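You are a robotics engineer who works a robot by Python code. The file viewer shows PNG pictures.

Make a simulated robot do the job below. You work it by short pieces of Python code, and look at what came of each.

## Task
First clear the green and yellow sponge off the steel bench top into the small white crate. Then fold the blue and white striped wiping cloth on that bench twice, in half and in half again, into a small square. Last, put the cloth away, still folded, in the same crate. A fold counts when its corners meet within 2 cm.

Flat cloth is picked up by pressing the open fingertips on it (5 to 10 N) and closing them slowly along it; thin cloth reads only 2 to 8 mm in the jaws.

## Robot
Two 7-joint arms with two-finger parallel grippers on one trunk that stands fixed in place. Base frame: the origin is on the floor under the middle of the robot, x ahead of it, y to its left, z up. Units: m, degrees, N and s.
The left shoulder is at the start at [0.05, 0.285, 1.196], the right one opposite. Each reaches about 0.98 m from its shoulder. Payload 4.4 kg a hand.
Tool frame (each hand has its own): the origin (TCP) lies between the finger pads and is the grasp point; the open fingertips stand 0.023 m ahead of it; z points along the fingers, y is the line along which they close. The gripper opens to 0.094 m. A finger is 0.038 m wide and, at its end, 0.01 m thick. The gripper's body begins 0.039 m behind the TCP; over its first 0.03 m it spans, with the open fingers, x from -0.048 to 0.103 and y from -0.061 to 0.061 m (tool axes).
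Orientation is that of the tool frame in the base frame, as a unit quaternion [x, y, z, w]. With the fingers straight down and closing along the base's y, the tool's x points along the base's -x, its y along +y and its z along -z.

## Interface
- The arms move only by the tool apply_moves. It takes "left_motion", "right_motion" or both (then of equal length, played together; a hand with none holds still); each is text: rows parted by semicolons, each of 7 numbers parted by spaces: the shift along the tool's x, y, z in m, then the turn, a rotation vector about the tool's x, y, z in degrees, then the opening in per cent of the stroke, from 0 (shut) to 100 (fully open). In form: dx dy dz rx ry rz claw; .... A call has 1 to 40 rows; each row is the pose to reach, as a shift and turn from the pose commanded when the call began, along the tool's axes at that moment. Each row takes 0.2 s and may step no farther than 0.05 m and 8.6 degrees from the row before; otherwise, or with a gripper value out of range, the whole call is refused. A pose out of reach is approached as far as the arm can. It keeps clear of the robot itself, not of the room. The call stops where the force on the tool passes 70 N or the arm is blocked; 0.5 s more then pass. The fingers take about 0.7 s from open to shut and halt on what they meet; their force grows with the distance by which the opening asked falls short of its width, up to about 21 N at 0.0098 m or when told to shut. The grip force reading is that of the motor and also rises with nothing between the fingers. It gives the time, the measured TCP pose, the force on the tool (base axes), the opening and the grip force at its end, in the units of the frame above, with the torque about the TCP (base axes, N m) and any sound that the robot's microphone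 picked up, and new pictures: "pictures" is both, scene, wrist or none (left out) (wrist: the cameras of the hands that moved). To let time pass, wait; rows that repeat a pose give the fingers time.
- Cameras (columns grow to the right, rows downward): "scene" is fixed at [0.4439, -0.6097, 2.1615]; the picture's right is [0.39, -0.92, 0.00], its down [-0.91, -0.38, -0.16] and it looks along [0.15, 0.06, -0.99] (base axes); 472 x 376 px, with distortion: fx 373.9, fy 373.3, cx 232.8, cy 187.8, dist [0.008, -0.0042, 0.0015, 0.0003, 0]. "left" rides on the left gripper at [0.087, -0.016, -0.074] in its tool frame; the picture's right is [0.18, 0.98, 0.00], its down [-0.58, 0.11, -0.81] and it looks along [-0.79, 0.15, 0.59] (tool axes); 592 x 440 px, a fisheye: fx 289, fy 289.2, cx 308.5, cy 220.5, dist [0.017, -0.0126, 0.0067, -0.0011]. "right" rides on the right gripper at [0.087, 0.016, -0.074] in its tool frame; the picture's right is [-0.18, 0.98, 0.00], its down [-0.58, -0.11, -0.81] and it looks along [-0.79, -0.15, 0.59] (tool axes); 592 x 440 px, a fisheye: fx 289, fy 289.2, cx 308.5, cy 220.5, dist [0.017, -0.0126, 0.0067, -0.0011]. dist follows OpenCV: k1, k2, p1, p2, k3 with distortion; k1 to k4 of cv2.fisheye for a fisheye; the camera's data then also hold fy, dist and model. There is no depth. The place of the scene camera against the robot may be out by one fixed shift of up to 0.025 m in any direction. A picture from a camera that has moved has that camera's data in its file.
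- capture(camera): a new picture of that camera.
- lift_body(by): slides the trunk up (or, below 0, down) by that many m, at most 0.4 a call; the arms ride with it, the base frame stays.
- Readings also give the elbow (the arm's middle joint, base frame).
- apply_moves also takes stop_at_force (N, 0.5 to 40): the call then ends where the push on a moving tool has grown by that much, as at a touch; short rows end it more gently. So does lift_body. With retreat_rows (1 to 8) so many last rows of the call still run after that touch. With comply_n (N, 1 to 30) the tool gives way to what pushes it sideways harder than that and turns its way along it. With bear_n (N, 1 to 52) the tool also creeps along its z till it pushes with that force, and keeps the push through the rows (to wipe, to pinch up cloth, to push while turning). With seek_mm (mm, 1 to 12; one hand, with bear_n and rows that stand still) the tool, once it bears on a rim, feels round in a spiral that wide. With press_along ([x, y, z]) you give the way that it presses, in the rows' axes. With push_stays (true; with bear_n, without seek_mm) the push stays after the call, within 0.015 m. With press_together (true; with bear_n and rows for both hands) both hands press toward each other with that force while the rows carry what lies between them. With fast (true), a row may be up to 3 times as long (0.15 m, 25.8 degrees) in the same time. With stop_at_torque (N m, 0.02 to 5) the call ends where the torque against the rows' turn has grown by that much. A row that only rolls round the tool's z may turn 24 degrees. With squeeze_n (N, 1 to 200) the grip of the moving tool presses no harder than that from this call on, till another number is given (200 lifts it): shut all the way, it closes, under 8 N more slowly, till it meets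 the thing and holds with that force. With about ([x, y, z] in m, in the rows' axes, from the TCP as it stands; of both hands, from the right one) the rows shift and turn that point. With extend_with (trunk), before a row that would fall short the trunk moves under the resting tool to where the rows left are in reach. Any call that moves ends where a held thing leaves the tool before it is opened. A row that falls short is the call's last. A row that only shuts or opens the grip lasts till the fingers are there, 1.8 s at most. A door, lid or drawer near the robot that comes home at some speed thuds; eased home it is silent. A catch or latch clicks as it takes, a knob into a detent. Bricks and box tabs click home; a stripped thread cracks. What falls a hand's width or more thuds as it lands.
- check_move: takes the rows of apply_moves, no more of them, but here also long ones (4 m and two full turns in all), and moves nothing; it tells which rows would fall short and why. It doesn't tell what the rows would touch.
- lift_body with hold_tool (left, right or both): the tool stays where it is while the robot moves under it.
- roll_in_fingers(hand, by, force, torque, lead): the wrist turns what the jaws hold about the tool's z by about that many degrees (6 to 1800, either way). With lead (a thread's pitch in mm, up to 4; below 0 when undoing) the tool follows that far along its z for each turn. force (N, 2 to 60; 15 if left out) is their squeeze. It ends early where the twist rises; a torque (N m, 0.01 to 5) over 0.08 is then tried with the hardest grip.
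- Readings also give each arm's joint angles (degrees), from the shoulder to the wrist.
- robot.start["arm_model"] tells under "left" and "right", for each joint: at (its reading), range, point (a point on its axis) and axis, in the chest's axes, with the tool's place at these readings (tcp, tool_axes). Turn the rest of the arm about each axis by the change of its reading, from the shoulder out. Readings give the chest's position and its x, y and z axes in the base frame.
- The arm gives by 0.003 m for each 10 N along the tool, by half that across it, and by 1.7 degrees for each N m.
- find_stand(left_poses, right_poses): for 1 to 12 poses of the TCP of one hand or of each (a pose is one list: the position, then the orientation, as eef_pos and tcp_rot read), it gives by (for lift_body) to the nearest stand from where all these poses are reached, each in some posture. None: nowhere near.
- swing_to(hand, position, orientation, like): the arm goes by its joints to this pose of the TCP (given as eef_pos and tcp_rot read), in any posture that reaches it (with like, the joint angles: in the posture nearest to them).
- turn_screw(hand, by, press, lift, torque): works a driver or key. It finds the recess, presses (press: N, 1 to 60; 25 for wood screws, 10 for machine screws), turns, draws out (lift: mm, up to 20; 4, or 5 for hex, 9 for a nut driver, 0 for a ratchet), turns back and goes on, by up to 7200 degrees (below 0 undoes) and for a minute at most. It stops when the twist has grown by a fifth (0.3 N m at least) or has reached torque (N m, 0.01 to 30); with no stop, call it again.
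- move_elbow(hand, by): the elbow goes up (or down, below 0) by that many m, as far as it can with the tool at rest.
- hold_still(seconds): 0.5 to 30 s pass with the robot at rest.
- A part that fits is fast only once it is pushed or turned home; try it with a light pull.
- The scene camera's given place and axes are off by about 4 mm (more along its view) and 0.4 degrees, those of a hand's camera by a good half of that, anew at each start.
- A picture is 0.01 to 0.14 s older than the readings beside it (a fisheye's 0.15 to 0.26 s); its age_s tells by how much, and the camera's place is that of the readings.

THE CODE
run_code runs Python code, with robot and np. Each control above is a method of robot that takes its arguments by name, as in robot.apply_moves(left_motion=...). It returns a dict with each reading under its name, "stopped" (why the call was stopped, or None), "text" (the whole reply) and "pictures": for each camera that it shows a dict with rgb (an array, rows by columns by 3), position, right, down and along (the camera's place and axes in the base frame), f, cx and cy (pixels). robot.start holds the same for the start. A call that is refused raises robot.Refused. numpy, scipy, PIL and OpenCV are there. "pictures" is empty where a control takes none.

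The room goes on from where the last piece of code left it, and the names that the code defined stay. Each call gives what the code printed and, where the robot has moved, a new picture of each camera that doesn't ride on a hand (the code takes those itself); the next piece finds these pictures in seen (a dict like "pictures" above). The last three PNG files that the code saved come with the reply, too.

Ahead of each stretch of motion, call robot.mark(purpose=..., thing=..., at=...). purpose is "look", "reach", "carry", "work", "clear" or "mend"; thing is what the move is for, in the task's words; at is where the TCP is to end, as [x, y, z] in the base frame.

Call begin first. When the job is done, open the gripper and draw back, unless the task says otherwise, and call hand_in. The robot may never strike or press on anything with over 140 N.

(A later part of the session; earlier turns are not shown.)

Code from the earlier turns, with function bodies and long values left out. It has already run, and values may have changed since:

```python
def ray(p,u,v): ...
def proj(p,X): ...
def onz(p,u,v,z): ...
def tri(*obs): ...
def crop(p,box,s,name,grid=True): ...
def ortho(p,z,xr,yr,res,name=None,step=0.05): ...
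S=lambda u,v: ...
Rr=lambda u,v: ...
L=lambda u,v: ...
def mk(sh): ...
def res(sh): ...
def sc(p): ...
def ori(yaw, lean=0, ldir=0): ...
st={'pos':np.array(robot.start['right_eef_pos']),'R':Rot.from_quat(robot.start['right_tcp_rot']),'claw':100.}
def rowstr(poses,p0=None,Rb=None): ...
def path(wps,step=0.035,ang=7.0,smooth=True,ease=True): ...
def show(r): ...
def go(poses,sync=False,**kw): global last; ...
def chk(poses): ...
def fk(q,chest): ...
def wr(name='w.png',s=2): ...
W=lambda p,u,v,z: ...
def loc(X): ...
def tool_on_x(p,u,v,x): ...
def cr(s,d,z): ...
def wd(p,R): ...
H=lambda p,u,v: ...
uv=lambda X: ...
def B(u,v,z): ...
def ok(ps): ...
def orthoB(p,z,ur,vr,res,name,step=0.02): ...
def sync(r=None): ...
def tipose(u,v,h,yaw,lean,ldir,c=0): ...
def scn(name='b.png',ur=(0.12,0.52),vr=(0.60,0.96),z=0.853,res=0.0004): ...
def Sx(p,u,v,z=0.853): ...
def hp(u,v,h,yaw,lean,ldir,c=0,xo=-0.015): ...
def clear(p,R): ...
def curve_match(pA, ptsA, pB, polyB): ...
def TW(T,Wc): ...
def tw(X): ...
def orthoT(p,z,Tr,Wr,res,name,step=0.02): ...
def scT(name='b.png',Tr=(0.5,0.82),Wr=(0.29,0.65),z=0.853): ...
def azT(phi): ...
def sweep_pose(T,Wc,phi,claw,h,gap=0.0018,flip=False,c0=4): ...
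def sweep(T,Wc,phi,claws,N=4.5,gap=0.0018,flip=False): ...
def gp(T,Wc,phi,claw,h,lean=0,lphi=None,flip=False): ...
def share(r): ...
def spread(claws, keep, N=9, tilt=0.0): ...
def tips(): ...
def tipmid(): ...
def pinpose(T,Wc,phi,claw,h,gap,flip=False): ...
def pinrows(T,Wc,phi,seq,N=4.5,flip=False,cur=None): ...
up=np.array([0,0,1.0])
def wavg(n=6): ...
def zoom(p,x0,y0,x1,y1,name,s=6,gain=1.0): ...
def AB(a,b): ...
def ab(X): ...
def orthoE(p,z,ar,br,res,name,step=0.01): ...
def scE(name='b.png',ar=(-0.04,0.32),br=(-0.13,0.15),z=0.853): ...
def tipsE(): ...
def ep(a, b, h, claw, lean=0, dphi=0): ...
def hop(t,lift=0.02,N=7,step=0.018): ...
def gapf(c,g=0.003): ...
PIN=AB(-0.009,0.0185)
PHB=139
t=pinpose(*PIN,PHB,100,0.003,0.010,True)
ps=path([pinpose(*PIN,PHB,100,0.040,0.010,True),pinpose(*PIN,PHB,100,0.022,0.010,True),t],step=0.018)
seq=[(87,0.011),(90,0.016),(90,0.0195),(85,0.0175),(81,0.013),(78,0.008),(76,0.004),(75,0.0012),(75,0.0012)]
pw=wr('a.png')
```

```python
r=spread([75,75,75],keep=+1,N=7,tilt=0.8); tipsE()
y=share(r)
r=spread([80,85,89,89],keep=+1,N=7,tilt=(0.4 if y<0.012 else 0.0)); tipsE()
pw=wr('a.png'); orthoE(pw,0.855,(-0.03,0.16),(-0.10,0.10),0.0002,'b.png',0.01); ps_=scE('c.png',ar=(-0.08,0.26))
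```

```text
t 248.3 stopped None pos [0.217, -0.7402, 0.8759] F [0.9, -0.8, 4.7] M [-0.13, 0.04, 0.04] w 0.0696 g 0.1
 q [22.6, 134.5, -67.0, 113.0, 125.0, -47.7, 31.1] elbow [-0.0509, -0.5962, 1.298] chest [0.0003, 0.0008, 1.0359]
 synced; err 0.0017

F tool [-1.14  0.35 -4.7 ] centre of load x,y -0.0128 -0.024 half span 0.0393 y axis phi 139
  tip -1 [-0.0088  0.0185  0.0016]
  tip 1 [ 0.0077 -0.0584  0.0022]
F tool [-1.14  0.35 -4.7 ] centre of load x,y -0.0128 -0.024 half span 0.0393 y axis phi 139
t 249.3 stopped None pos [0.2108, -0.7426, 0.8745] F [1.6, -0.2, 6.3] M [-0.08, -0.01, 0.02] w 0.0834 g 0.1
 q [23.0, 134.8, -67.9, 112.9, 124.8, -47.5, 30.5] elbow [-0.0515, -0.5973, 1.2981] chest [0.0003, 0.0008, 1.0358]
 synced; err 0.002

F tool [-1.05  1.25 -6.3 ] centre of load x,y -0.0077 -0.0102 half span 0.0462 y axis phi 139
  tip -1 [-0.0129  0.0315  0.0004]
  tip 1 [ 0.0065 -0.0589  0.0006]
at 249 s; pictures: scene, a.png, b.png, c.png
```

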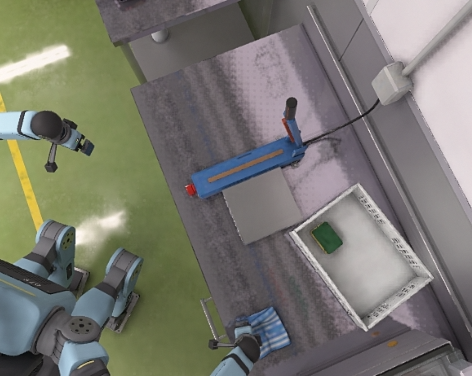

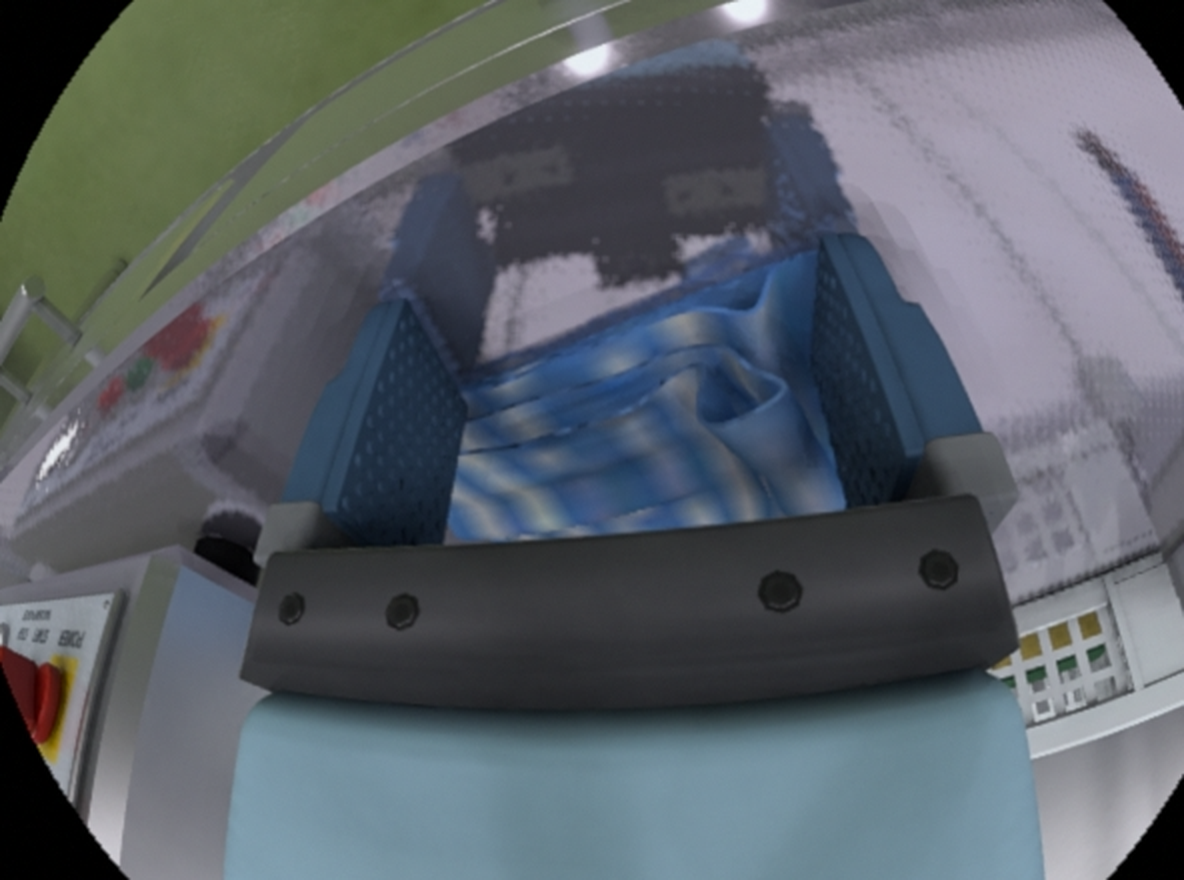

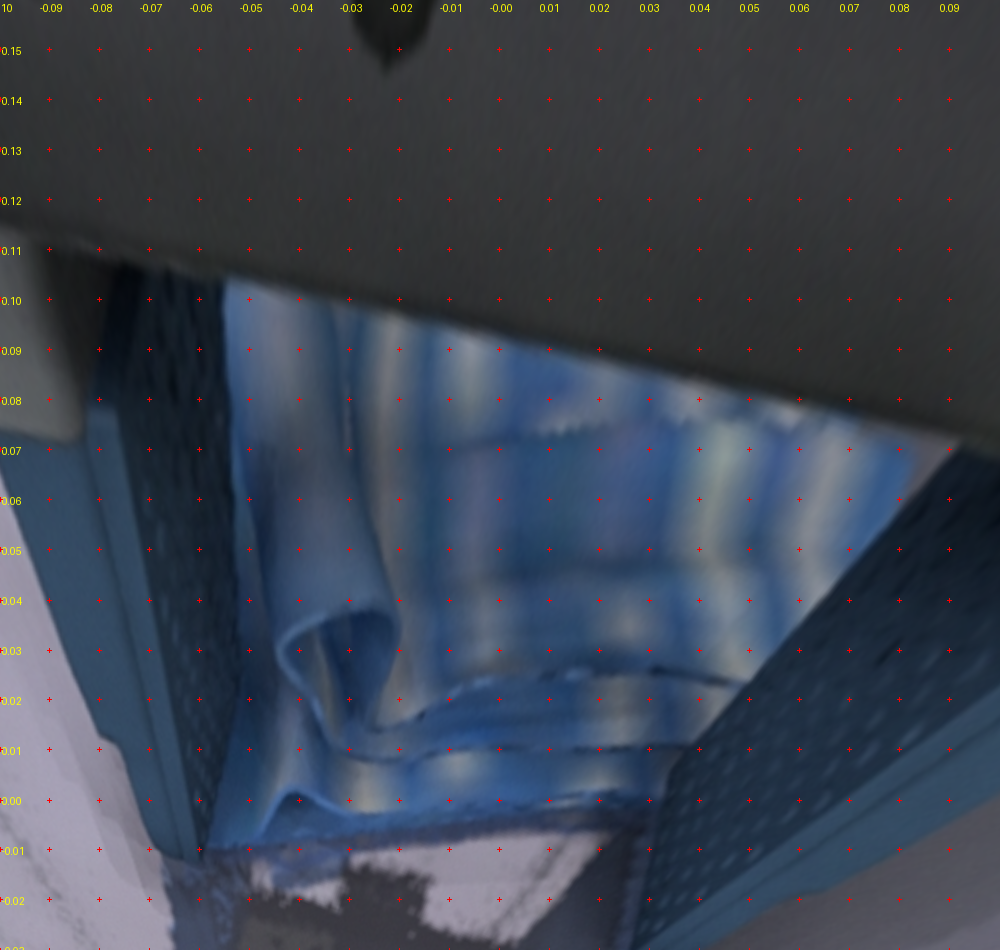

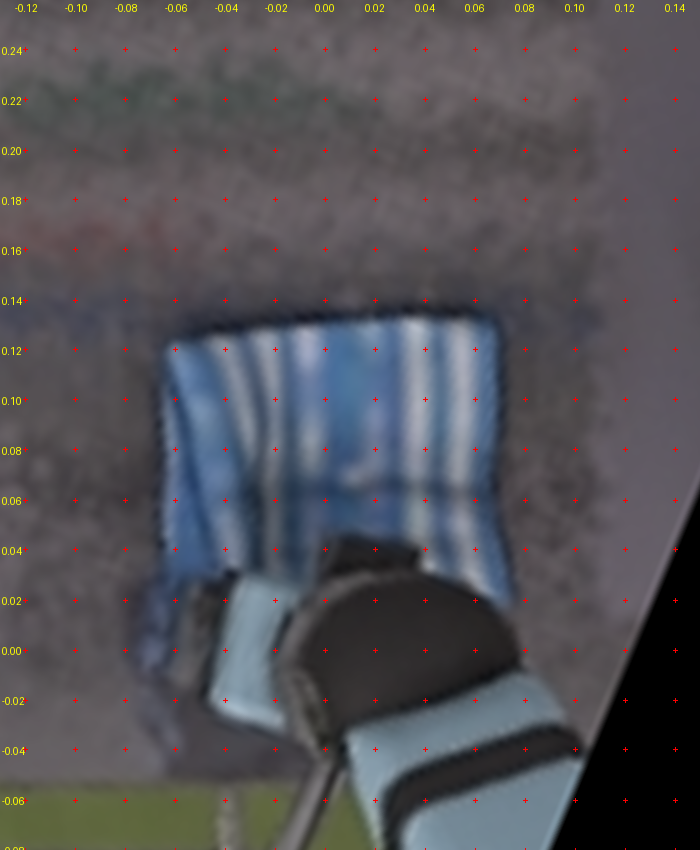

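```python
r=spread([89,89,89],keep=+1,N=8,tilt=0.9); tipsE()
y=share(r)
if y>0.012:
    r=spread([93,96,96],keep=+1,N=8,tilt=0.0); tipsE()
pw=wr('a.png'); orthoE(pw,0.855,(-0.03,0.16),(-0.10,0.10),0.0002,'b.png',0.01); ps_=scE('c.png',ar=(-0.08,0.26))
```

```text
t 250.1 stopped None pos [0.2113, -0.7428, 0.8746] F [-1.0, 0.7, 8.2] M [0.23, -0.25, 0.06] w 0.0836 g 0.1
 q [22.5, 134.7, -67.5, 112.8, 124.5, -47.7, 30.9] elbow [-0.0526, -0.5942, 1.297] chest [-0.0007, 0.0009, 1.035]
 synced; err 0.0005

F tool [ 1.16 -0.5  -8.19] centre of load x,y 0.0034 0.0423 half span 0.0463 y axis phi 139
  tip -1 [-0.0125  0.0316  0.0009]
  tip 1 [ 0.0068 -0.0591  0.0003]
F tool [ 1.16 -0.5  -8.19] centre of load x,y 0.0034 0.0423 half span 0.0463 y axis phi 139
t 251.0 stopped None pos [0.2092, -0.7451, 0.8745] F [1.3, 0.0, 7.8] M [0.15, -0.27, -0.03] w 0.09 g 0.5
 q [22.8, 134.9, -68.0, 112.7, 124.5, -47.7, 30.5] elbow [-0.0509, -0.5966, 1.2981] chest [-0.0004, 0.0006, 1.0349]
 synced; err 0.0008

F tool [-0.71  1.03 -7.81] centre of load x,y -0.0008 0.0364 half span 0.0495 y axis phi 139
  tip -1 [-0.0129  0.0379  0.0009]
  tip 1 [ 0.0077 -0.0591  0.0001]
at 251 s; pictures: scene, a.png, b.png, c.png
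```

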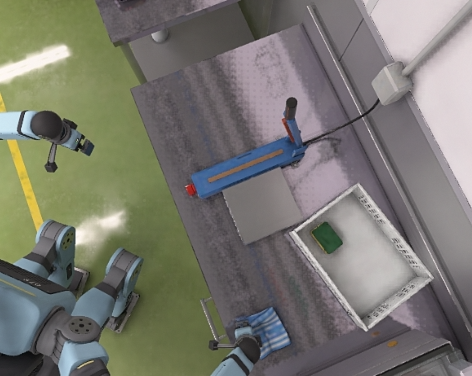

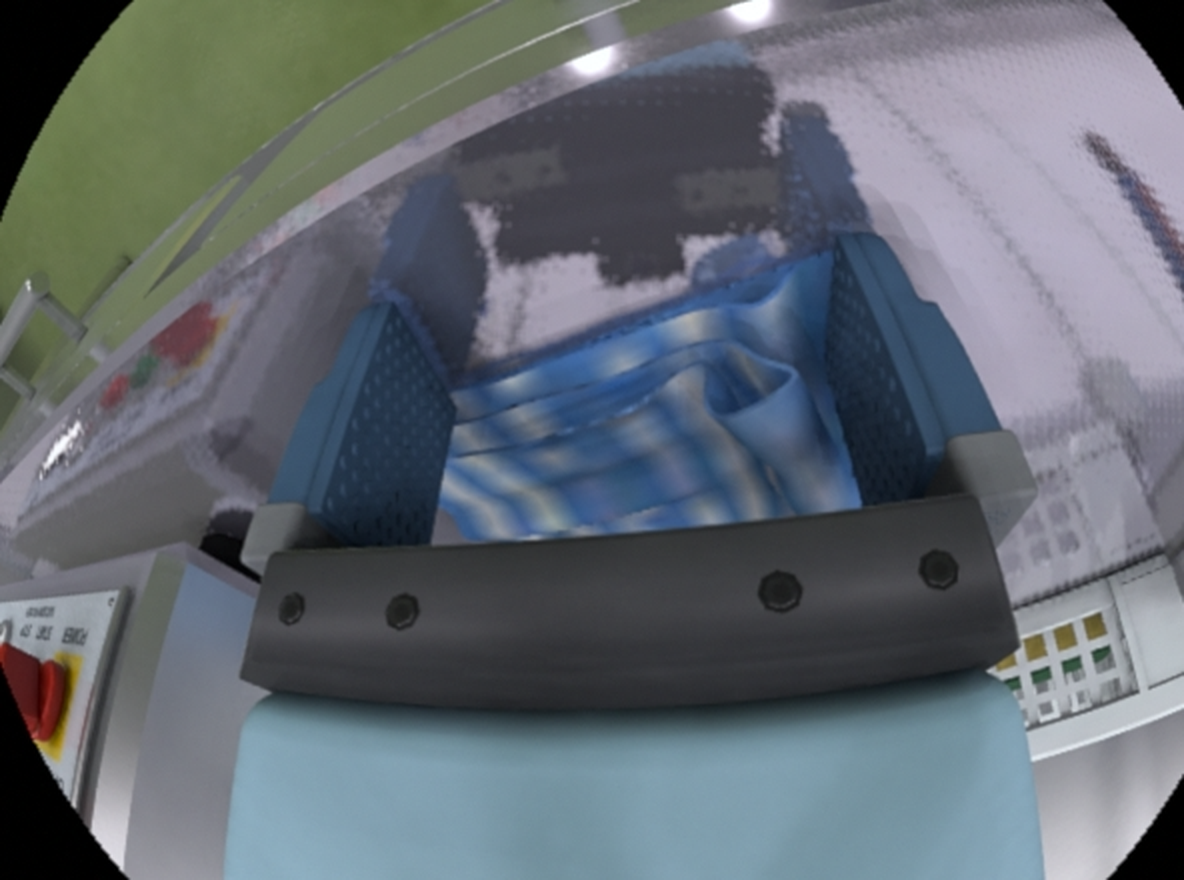

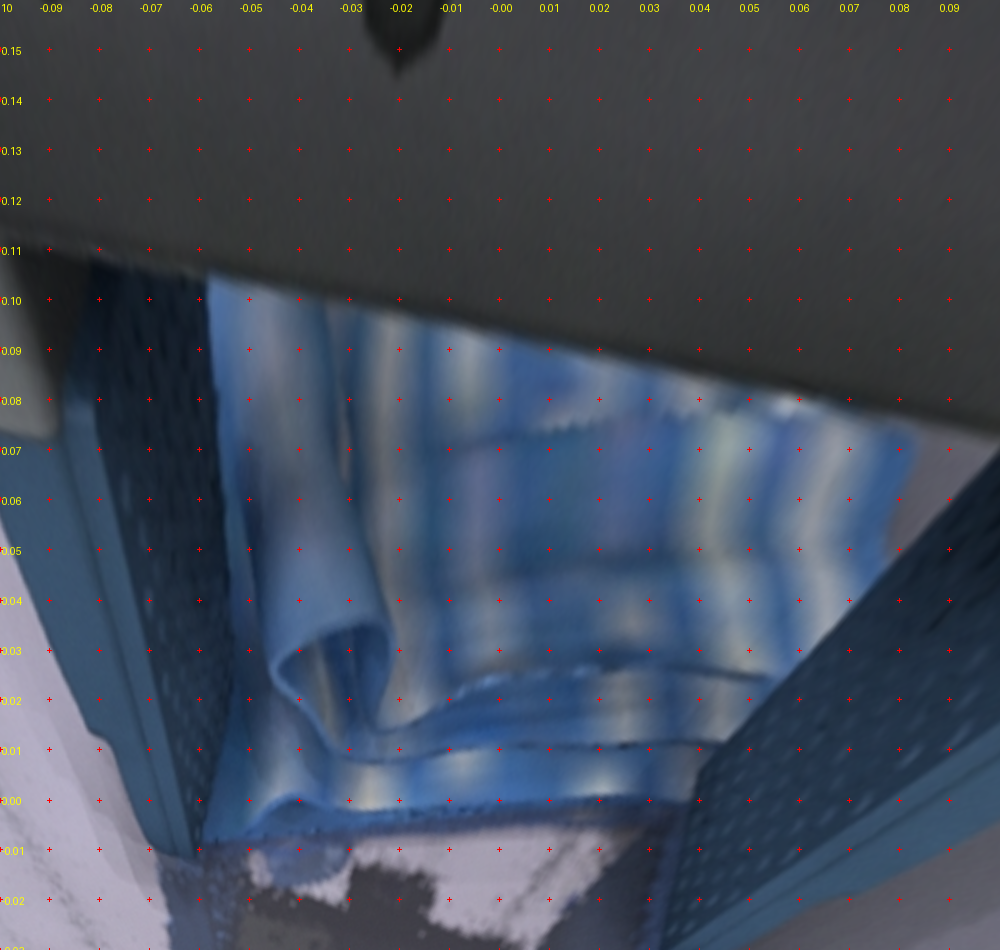

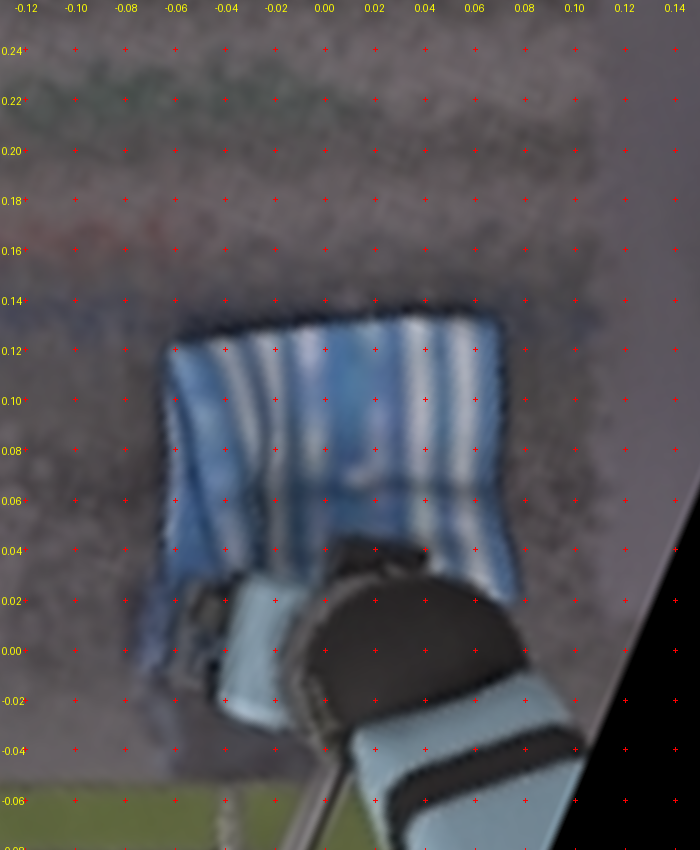

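```python
p0=st['pos'].copy(); Ra=st['R']
t=gp(*AB(0.0,0.028),148,100,0.05,flip=True)
robot.mark(purpose='clear',thing='cloth: folded square',at=list(t[0]))
ps=path([(p0+up*0.022,Ra,96),(p0*0.75+t[0]*0.25+up*0.032,Ra,98),t],step=0.018)
if ok(ps): r=go(ps); tipsE()
pw=wr('a.png'); orthoE(pw,0.856,(-0.03,0.16),(-0.10,0.10),0.0002,'b.png',0.01); ps_=scE('c.png',ar=(-0.08,0.26))
```

```text
t 252.5 stopped None pos [0.1841, -0.7766, 0.9202] F [0.0, 0.3, 0.2] M [-0.05, -0.03, -0.04] w 0.093 g 0.1
 q [29.9, 137.5, -69.7, 108.4, 126.1, -56.6, 15.5] elbow [-0.0934, -0.5825, 1.295] chest [-0.0003, 0.0003, 1.035]
  tip -1 [-0.0013  0.0804  0.0464]
  tip 1 [ 0.0044 -0.0216  0.046 ]
at 253 s; pictures: scene, a.png, b.png, c.png
```

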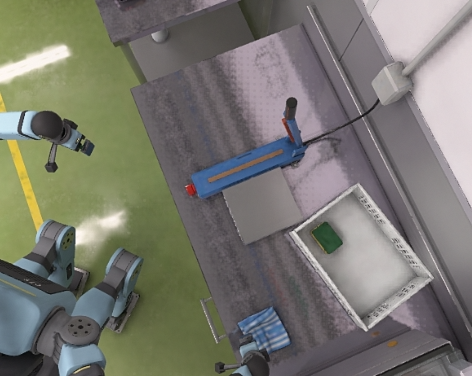

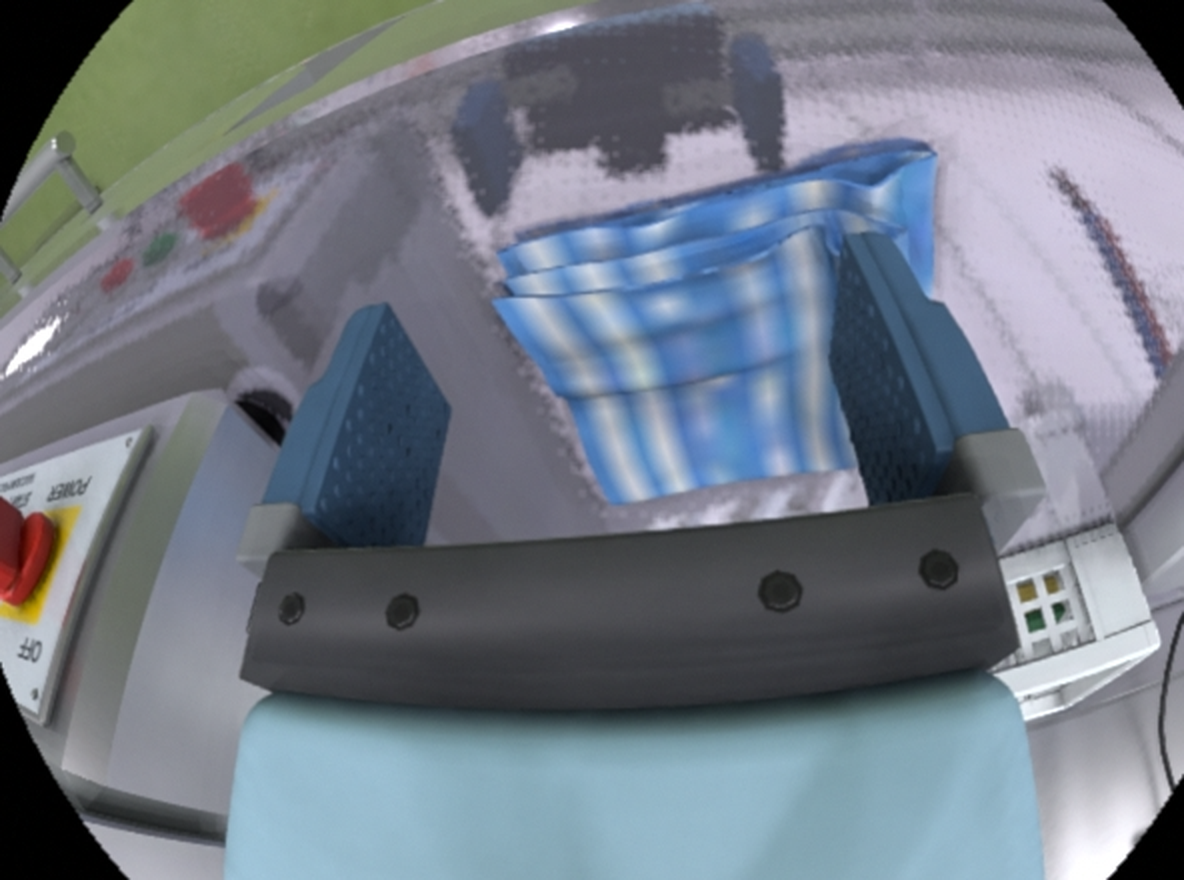

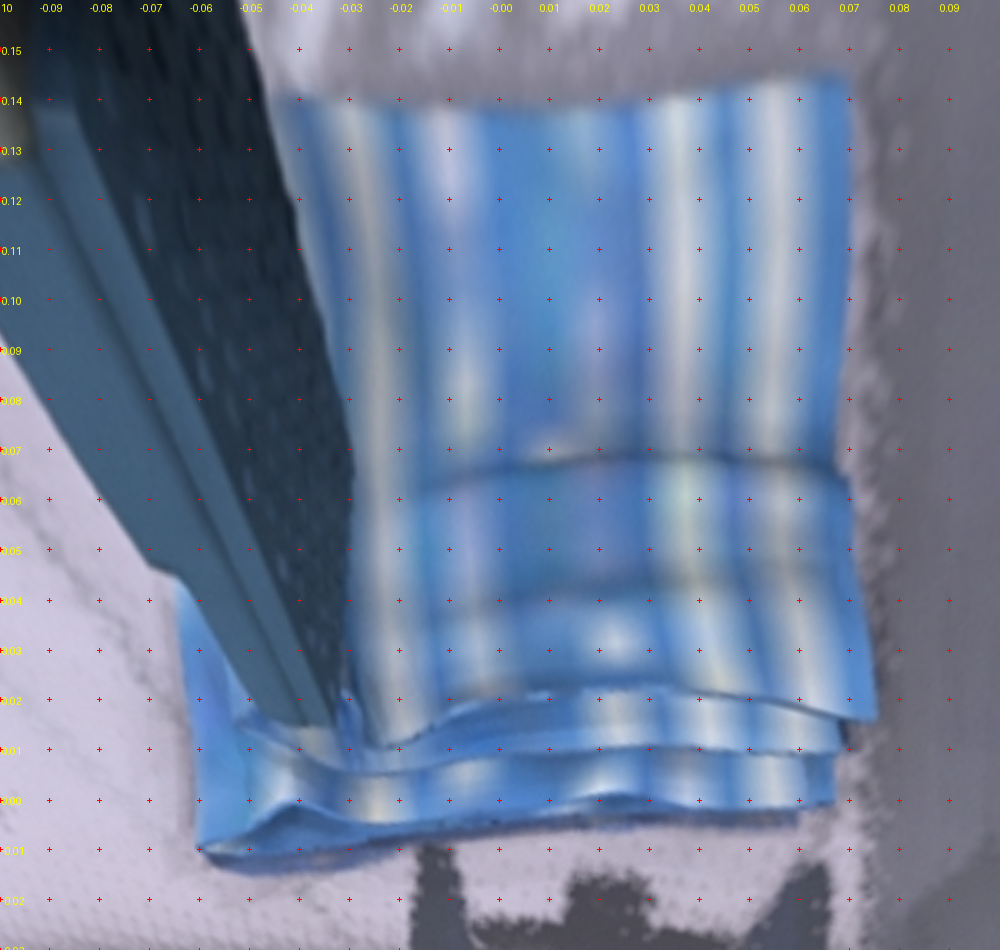

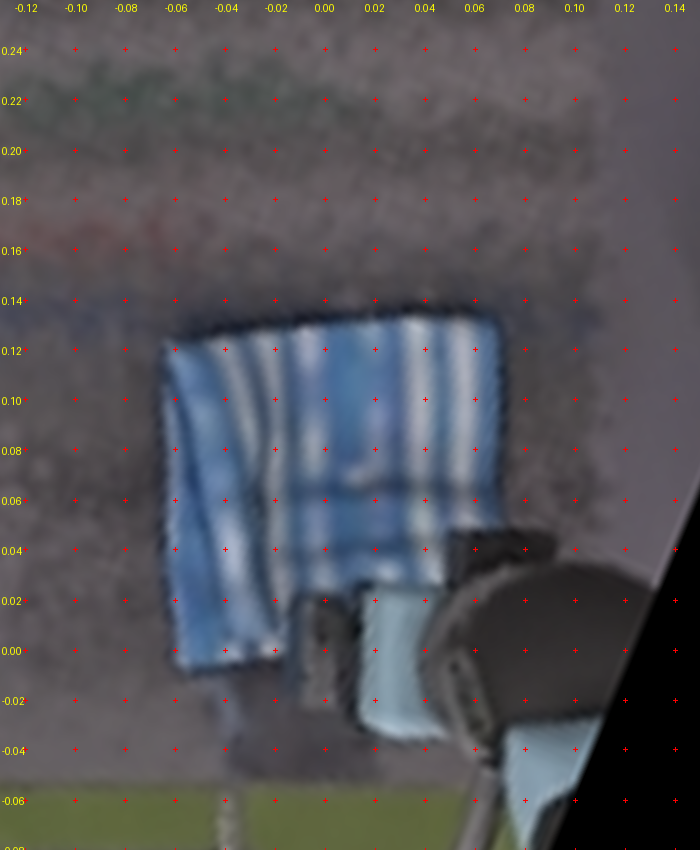

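```python
PIN=AB(-0.0038,0.034); PHB=139
t=pinpose(*PIN,PHB,42,0.003,0.0010,True)
robot.mark(purpose='work',thing='cloth: slide the top corner onto the others',at=list(t[0]))
ps=path([pinpose(*PIN,PHB,50,0.034,0.001,True),pinpose(*PIN,PHB,42,0.02,0.001,True),t],step=0.011)
if ok(ps):
    r=go(ps)
    r=go([t]*4,bear_n=6,sync=True); y=share(r); tipsE()
pw=wr('a.png'); orthoE(pw,0.855,(-0.03,0.16),(-0.10,0.10),0.0002,'b.png',0.01)
```

```text
t 254.3 stopped None pos [0.1971, -0.7646, 0.8773] F [-0.6, -0.6, 3.1] M [-0.03, -0.01, 0.03] w 0.0396 g 0.1
 q [26.1, 134.4, -70.9, 110.2, 125.7, -49.1, 26.6] elbow [-0.069, -0.5967, 1.2906] chest [-0.0005, 0.0008, 1.0351]
t 255.3 stopped None pos [0.197, -0.7646, 0.8772] F [0.4, -0.1, 4.6] M [-0.02, -0.02, 0.0] w 0.0396 g 0.0
 q [26.1, 134.5, -71.0, 110.2, 125.6, -49.0, 26.6] elbow [-0.069, -0.5967, 1.2906] chest [-0.0004, 0.0008, 1.035]
 synced; err 0.0013

F tool [-0.3   0.35 -4.6 ] centre of load x,y -0.0045 -0.0005 half span 0.0243 y axis phi 139
  tip -1 [-0.0027  0.0352  0.0028]
  tip 1 [ 0.0077 -0.0124  0.0036]
at 255 s; pictures: scene, a.png, b.png
```

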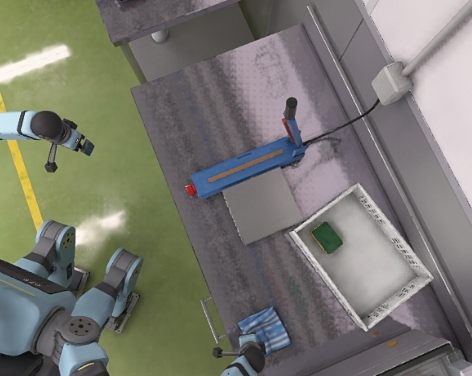

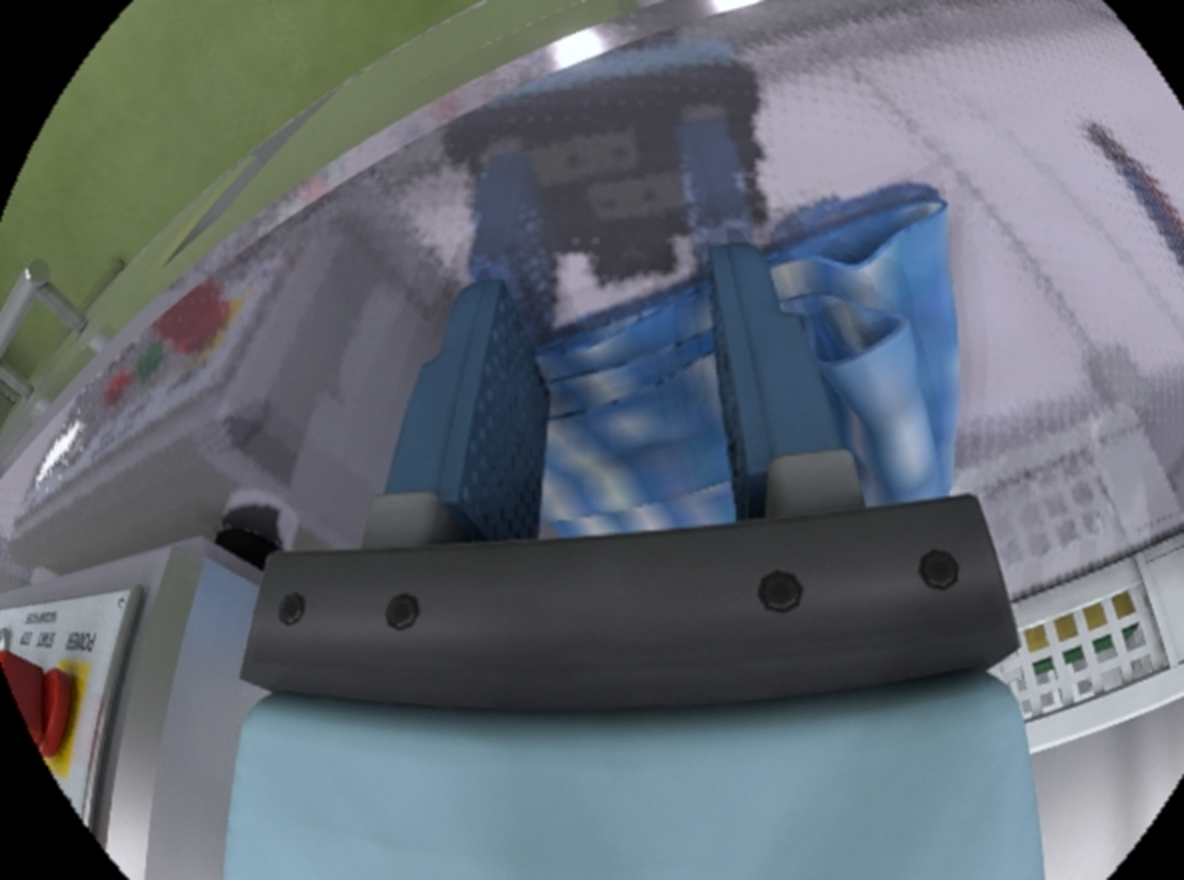

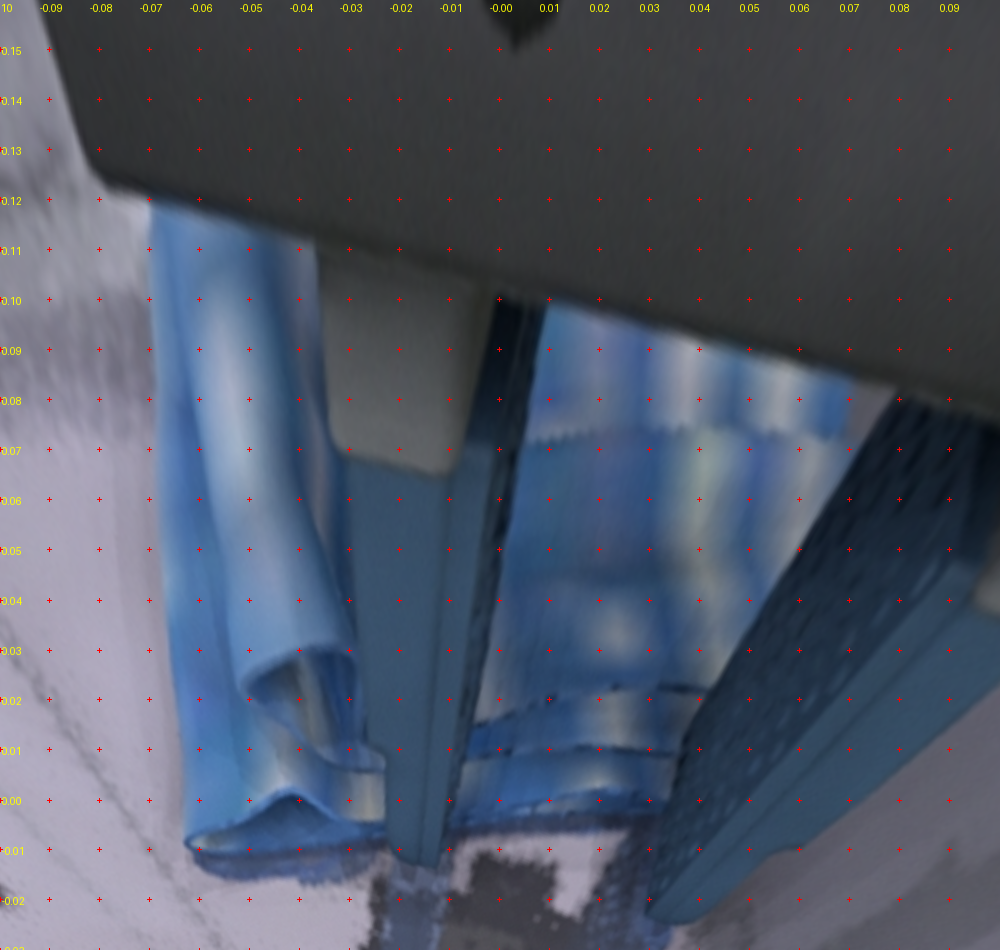

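```python
r=spread([42,47,52,52],keep=-1,N=6.5,tilt=-0.7); tipsE()
pw=wr('a.png'); orthoE(pw,0.855,(-0.03,0.16),(-0.10,0.10),0.0002,'c.png',0.01)
PIN=AB(0.021,0.036); PHB=155
t=pinpose(*PIN,PHB,36,0.004,0.002,True)
robot.mark(purpose='work',thing='cloth: press the upper fold flat',at=list(t[0]))
r=hop(t,0.02,6,step=0.016)
pw=wr('a.png'); orthoE(pw,0.855,(-0.03,0.16),(-0.10,0.10),0.0002,'b.png',0.01)
```

```text
t 256.3 stopped None pos [0.1995, -0.762, 0.8779] F [-0.9, -0.7, 7.7] M [-0.16, 0.07, -0.01] w 0.0488 g 0.1
 q [26.2, 134.3, -70.7, 110.3, 125.7, -48.8, 26.9] elbow [-0.0677, -0.5977, 1.2895] chest [0.0002, 0.0005, 1.0345]
 synced; err 0.0016

F tool [-0.13 -0.94 -7.73] centre of load x,y -0.0121 -0.0161 half span 0.0289 y axis phi 139
  tip -1 [-0.0036  0.0358  0.0032]
  tip 1 [ 0.0088 -0.0207  0.0046]
t 257.9 stopped None pos [0.2076, -0.7783, 0.8782] F [0.1, 1.0, 5.2] M [-0.14, 0.1, -0.02] w 0.034 g 0.1
 q [31.7, 131.1, -71.3, 106.1, 124.3, -54.6, 10.1] elbow [-0.0833, -0.6153, 1.2584] chest [0.0004, 0.0007, 1.0346]
t 258.7 stopped None pos [0.2075, -0.7785, 0.878] F [0.9, 0.6, 6.6] M [-0.12, 0.11, 0.01] w 0.0339 g 0.0
 q [31.6, 131.1, -71.2, 106.1, 124.2, -54.6, 10.2] elbow [-0.0852, -0.6119, 1.2611] chest [0.0004, 0.0005, 1.0345]
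 synced; err 0.0021

F tool [-0.25  1.38 -6.54] centre of load x,y 0.0017 -0.0297 half span 0.0215 y axis phi 155
  tip -1 [0.0209 0.0344 0.0029]
  tip 1 [ 0.018  -0.0083  0.0051]
at 259 s; pictures: scene, c.png, a.png, b.png
```

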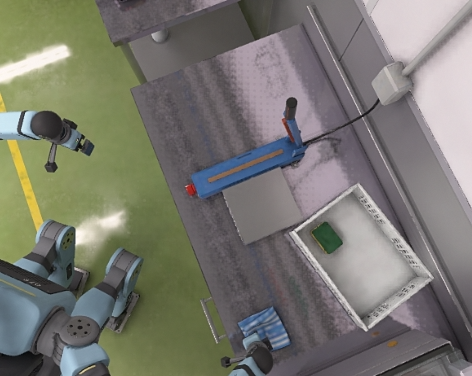

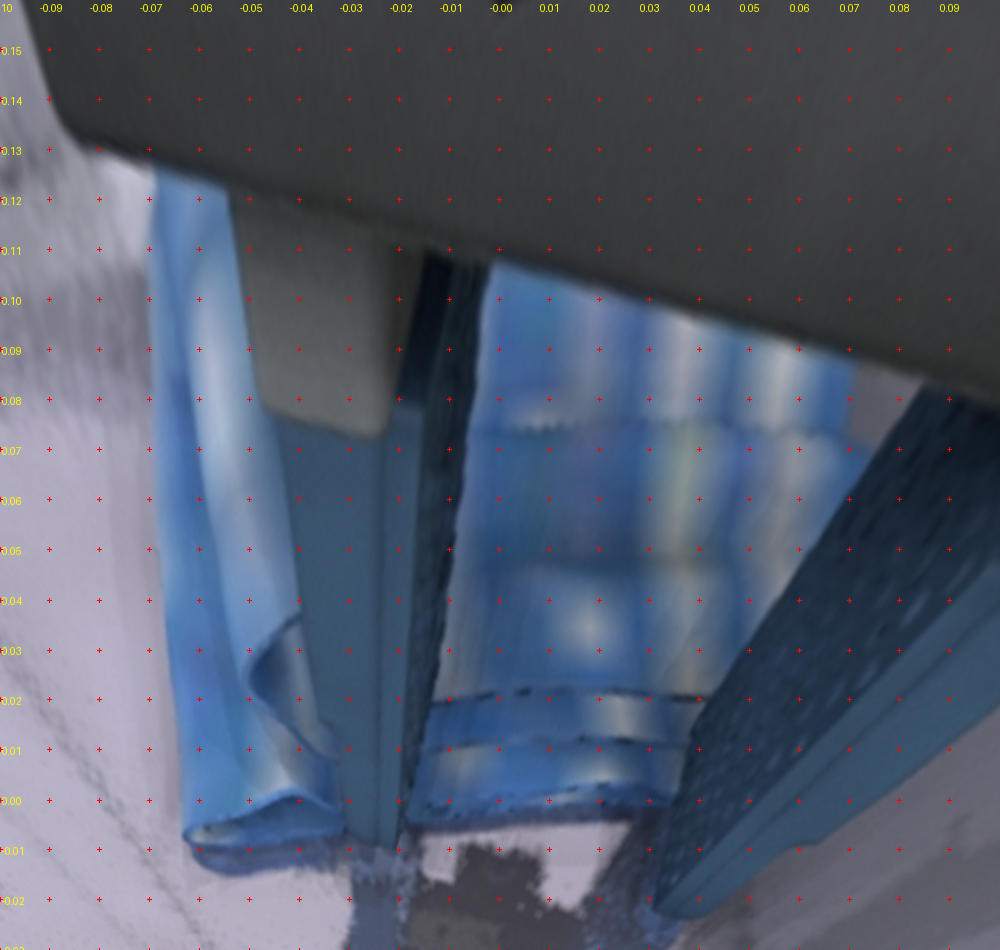

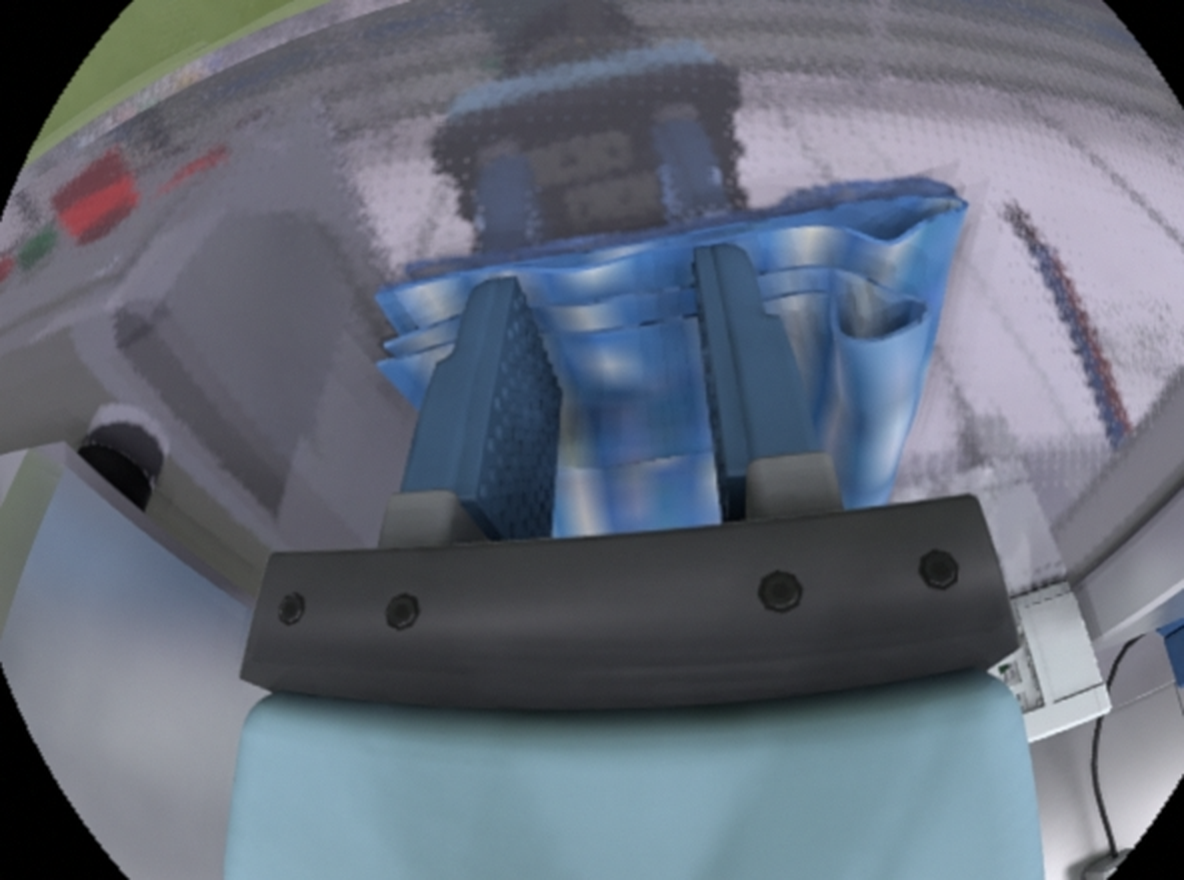

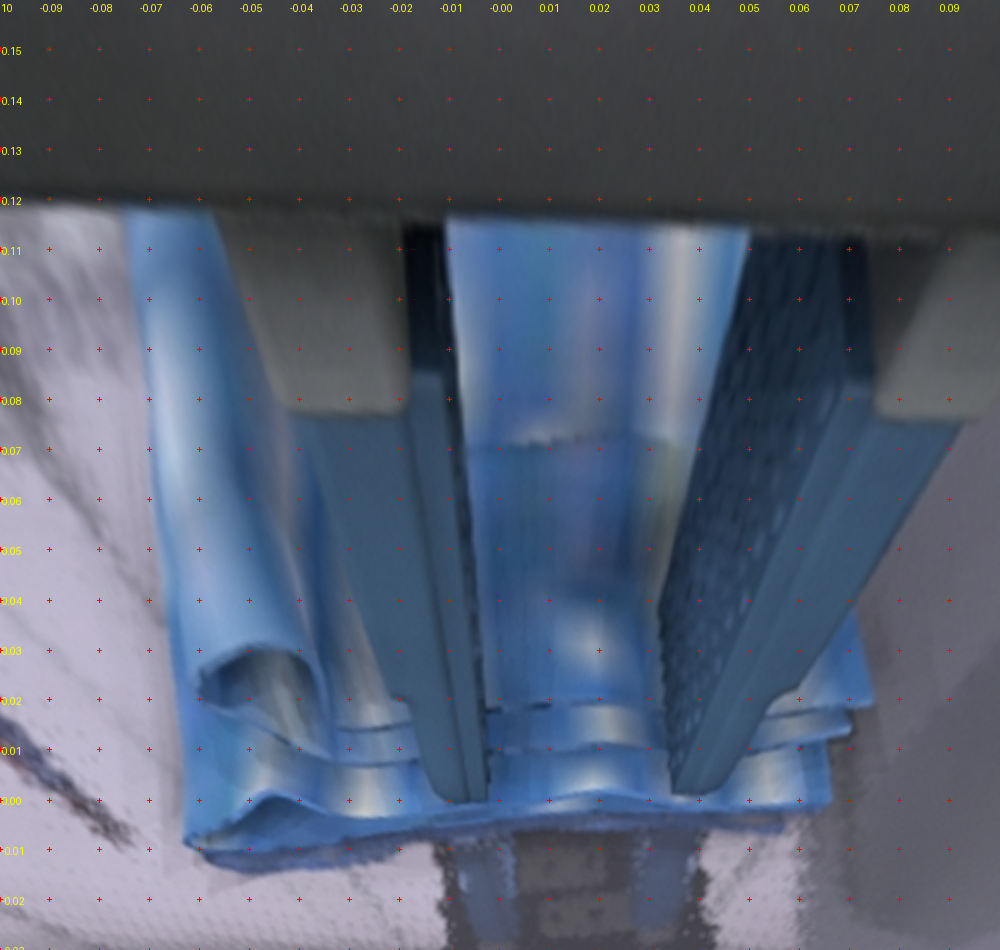

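```python
PIN=AB(0.021,0.0352)
seq=[(43,0.0025),(51,0.003),(59,0.003),(67,0.003),(74,0.003),(80,0.003),(85,0.002),(85,0.0),(85,-0.0012),(85,-0.0012)]
r=pinrows(*PIN,PHB,seq,N=6.5,flip=True,cur=(36,0.002)); tipsE()
pw=wr('a.png'); orthoE(pw,0.855,(-0.03,0.16),(-0.10,0.10),0.0002,'b.png',0.01); ps_=scE('c.png',ar=(-0.08,0.26))
```

```text
t 261.1 stopped None pos [0.2224, -0.7644, 0.8757] F [-0.2, -0.5, 6.8] M [0.04, -0.05, -0.07] w 0.0793 g 0.0
 q [28.0, 131.3, -67.6, 109.2, 120.6, -53.1, 16.0] elbow [-0.0709, -0.6147, 1.2726] chest [0.0004, 0.0005, 1.0345]
 synced; err 0.0037

F tool [-0.17 -0.54 -6.8 ] centre of load x,y -0.0012 0.0111 half span 0.0441 y axis phi 155
  tip -1 [0.7164 0.4022 0.8529]
  tip 1 [0.6361 0.439  0.8525]
  tip -1 [0.0238 0.0379 0.0019]
  tip 1 [ 0.017  -0.0502  0.0015]
at 261 s; pictures: scene, a.png, b.png, c.png
```

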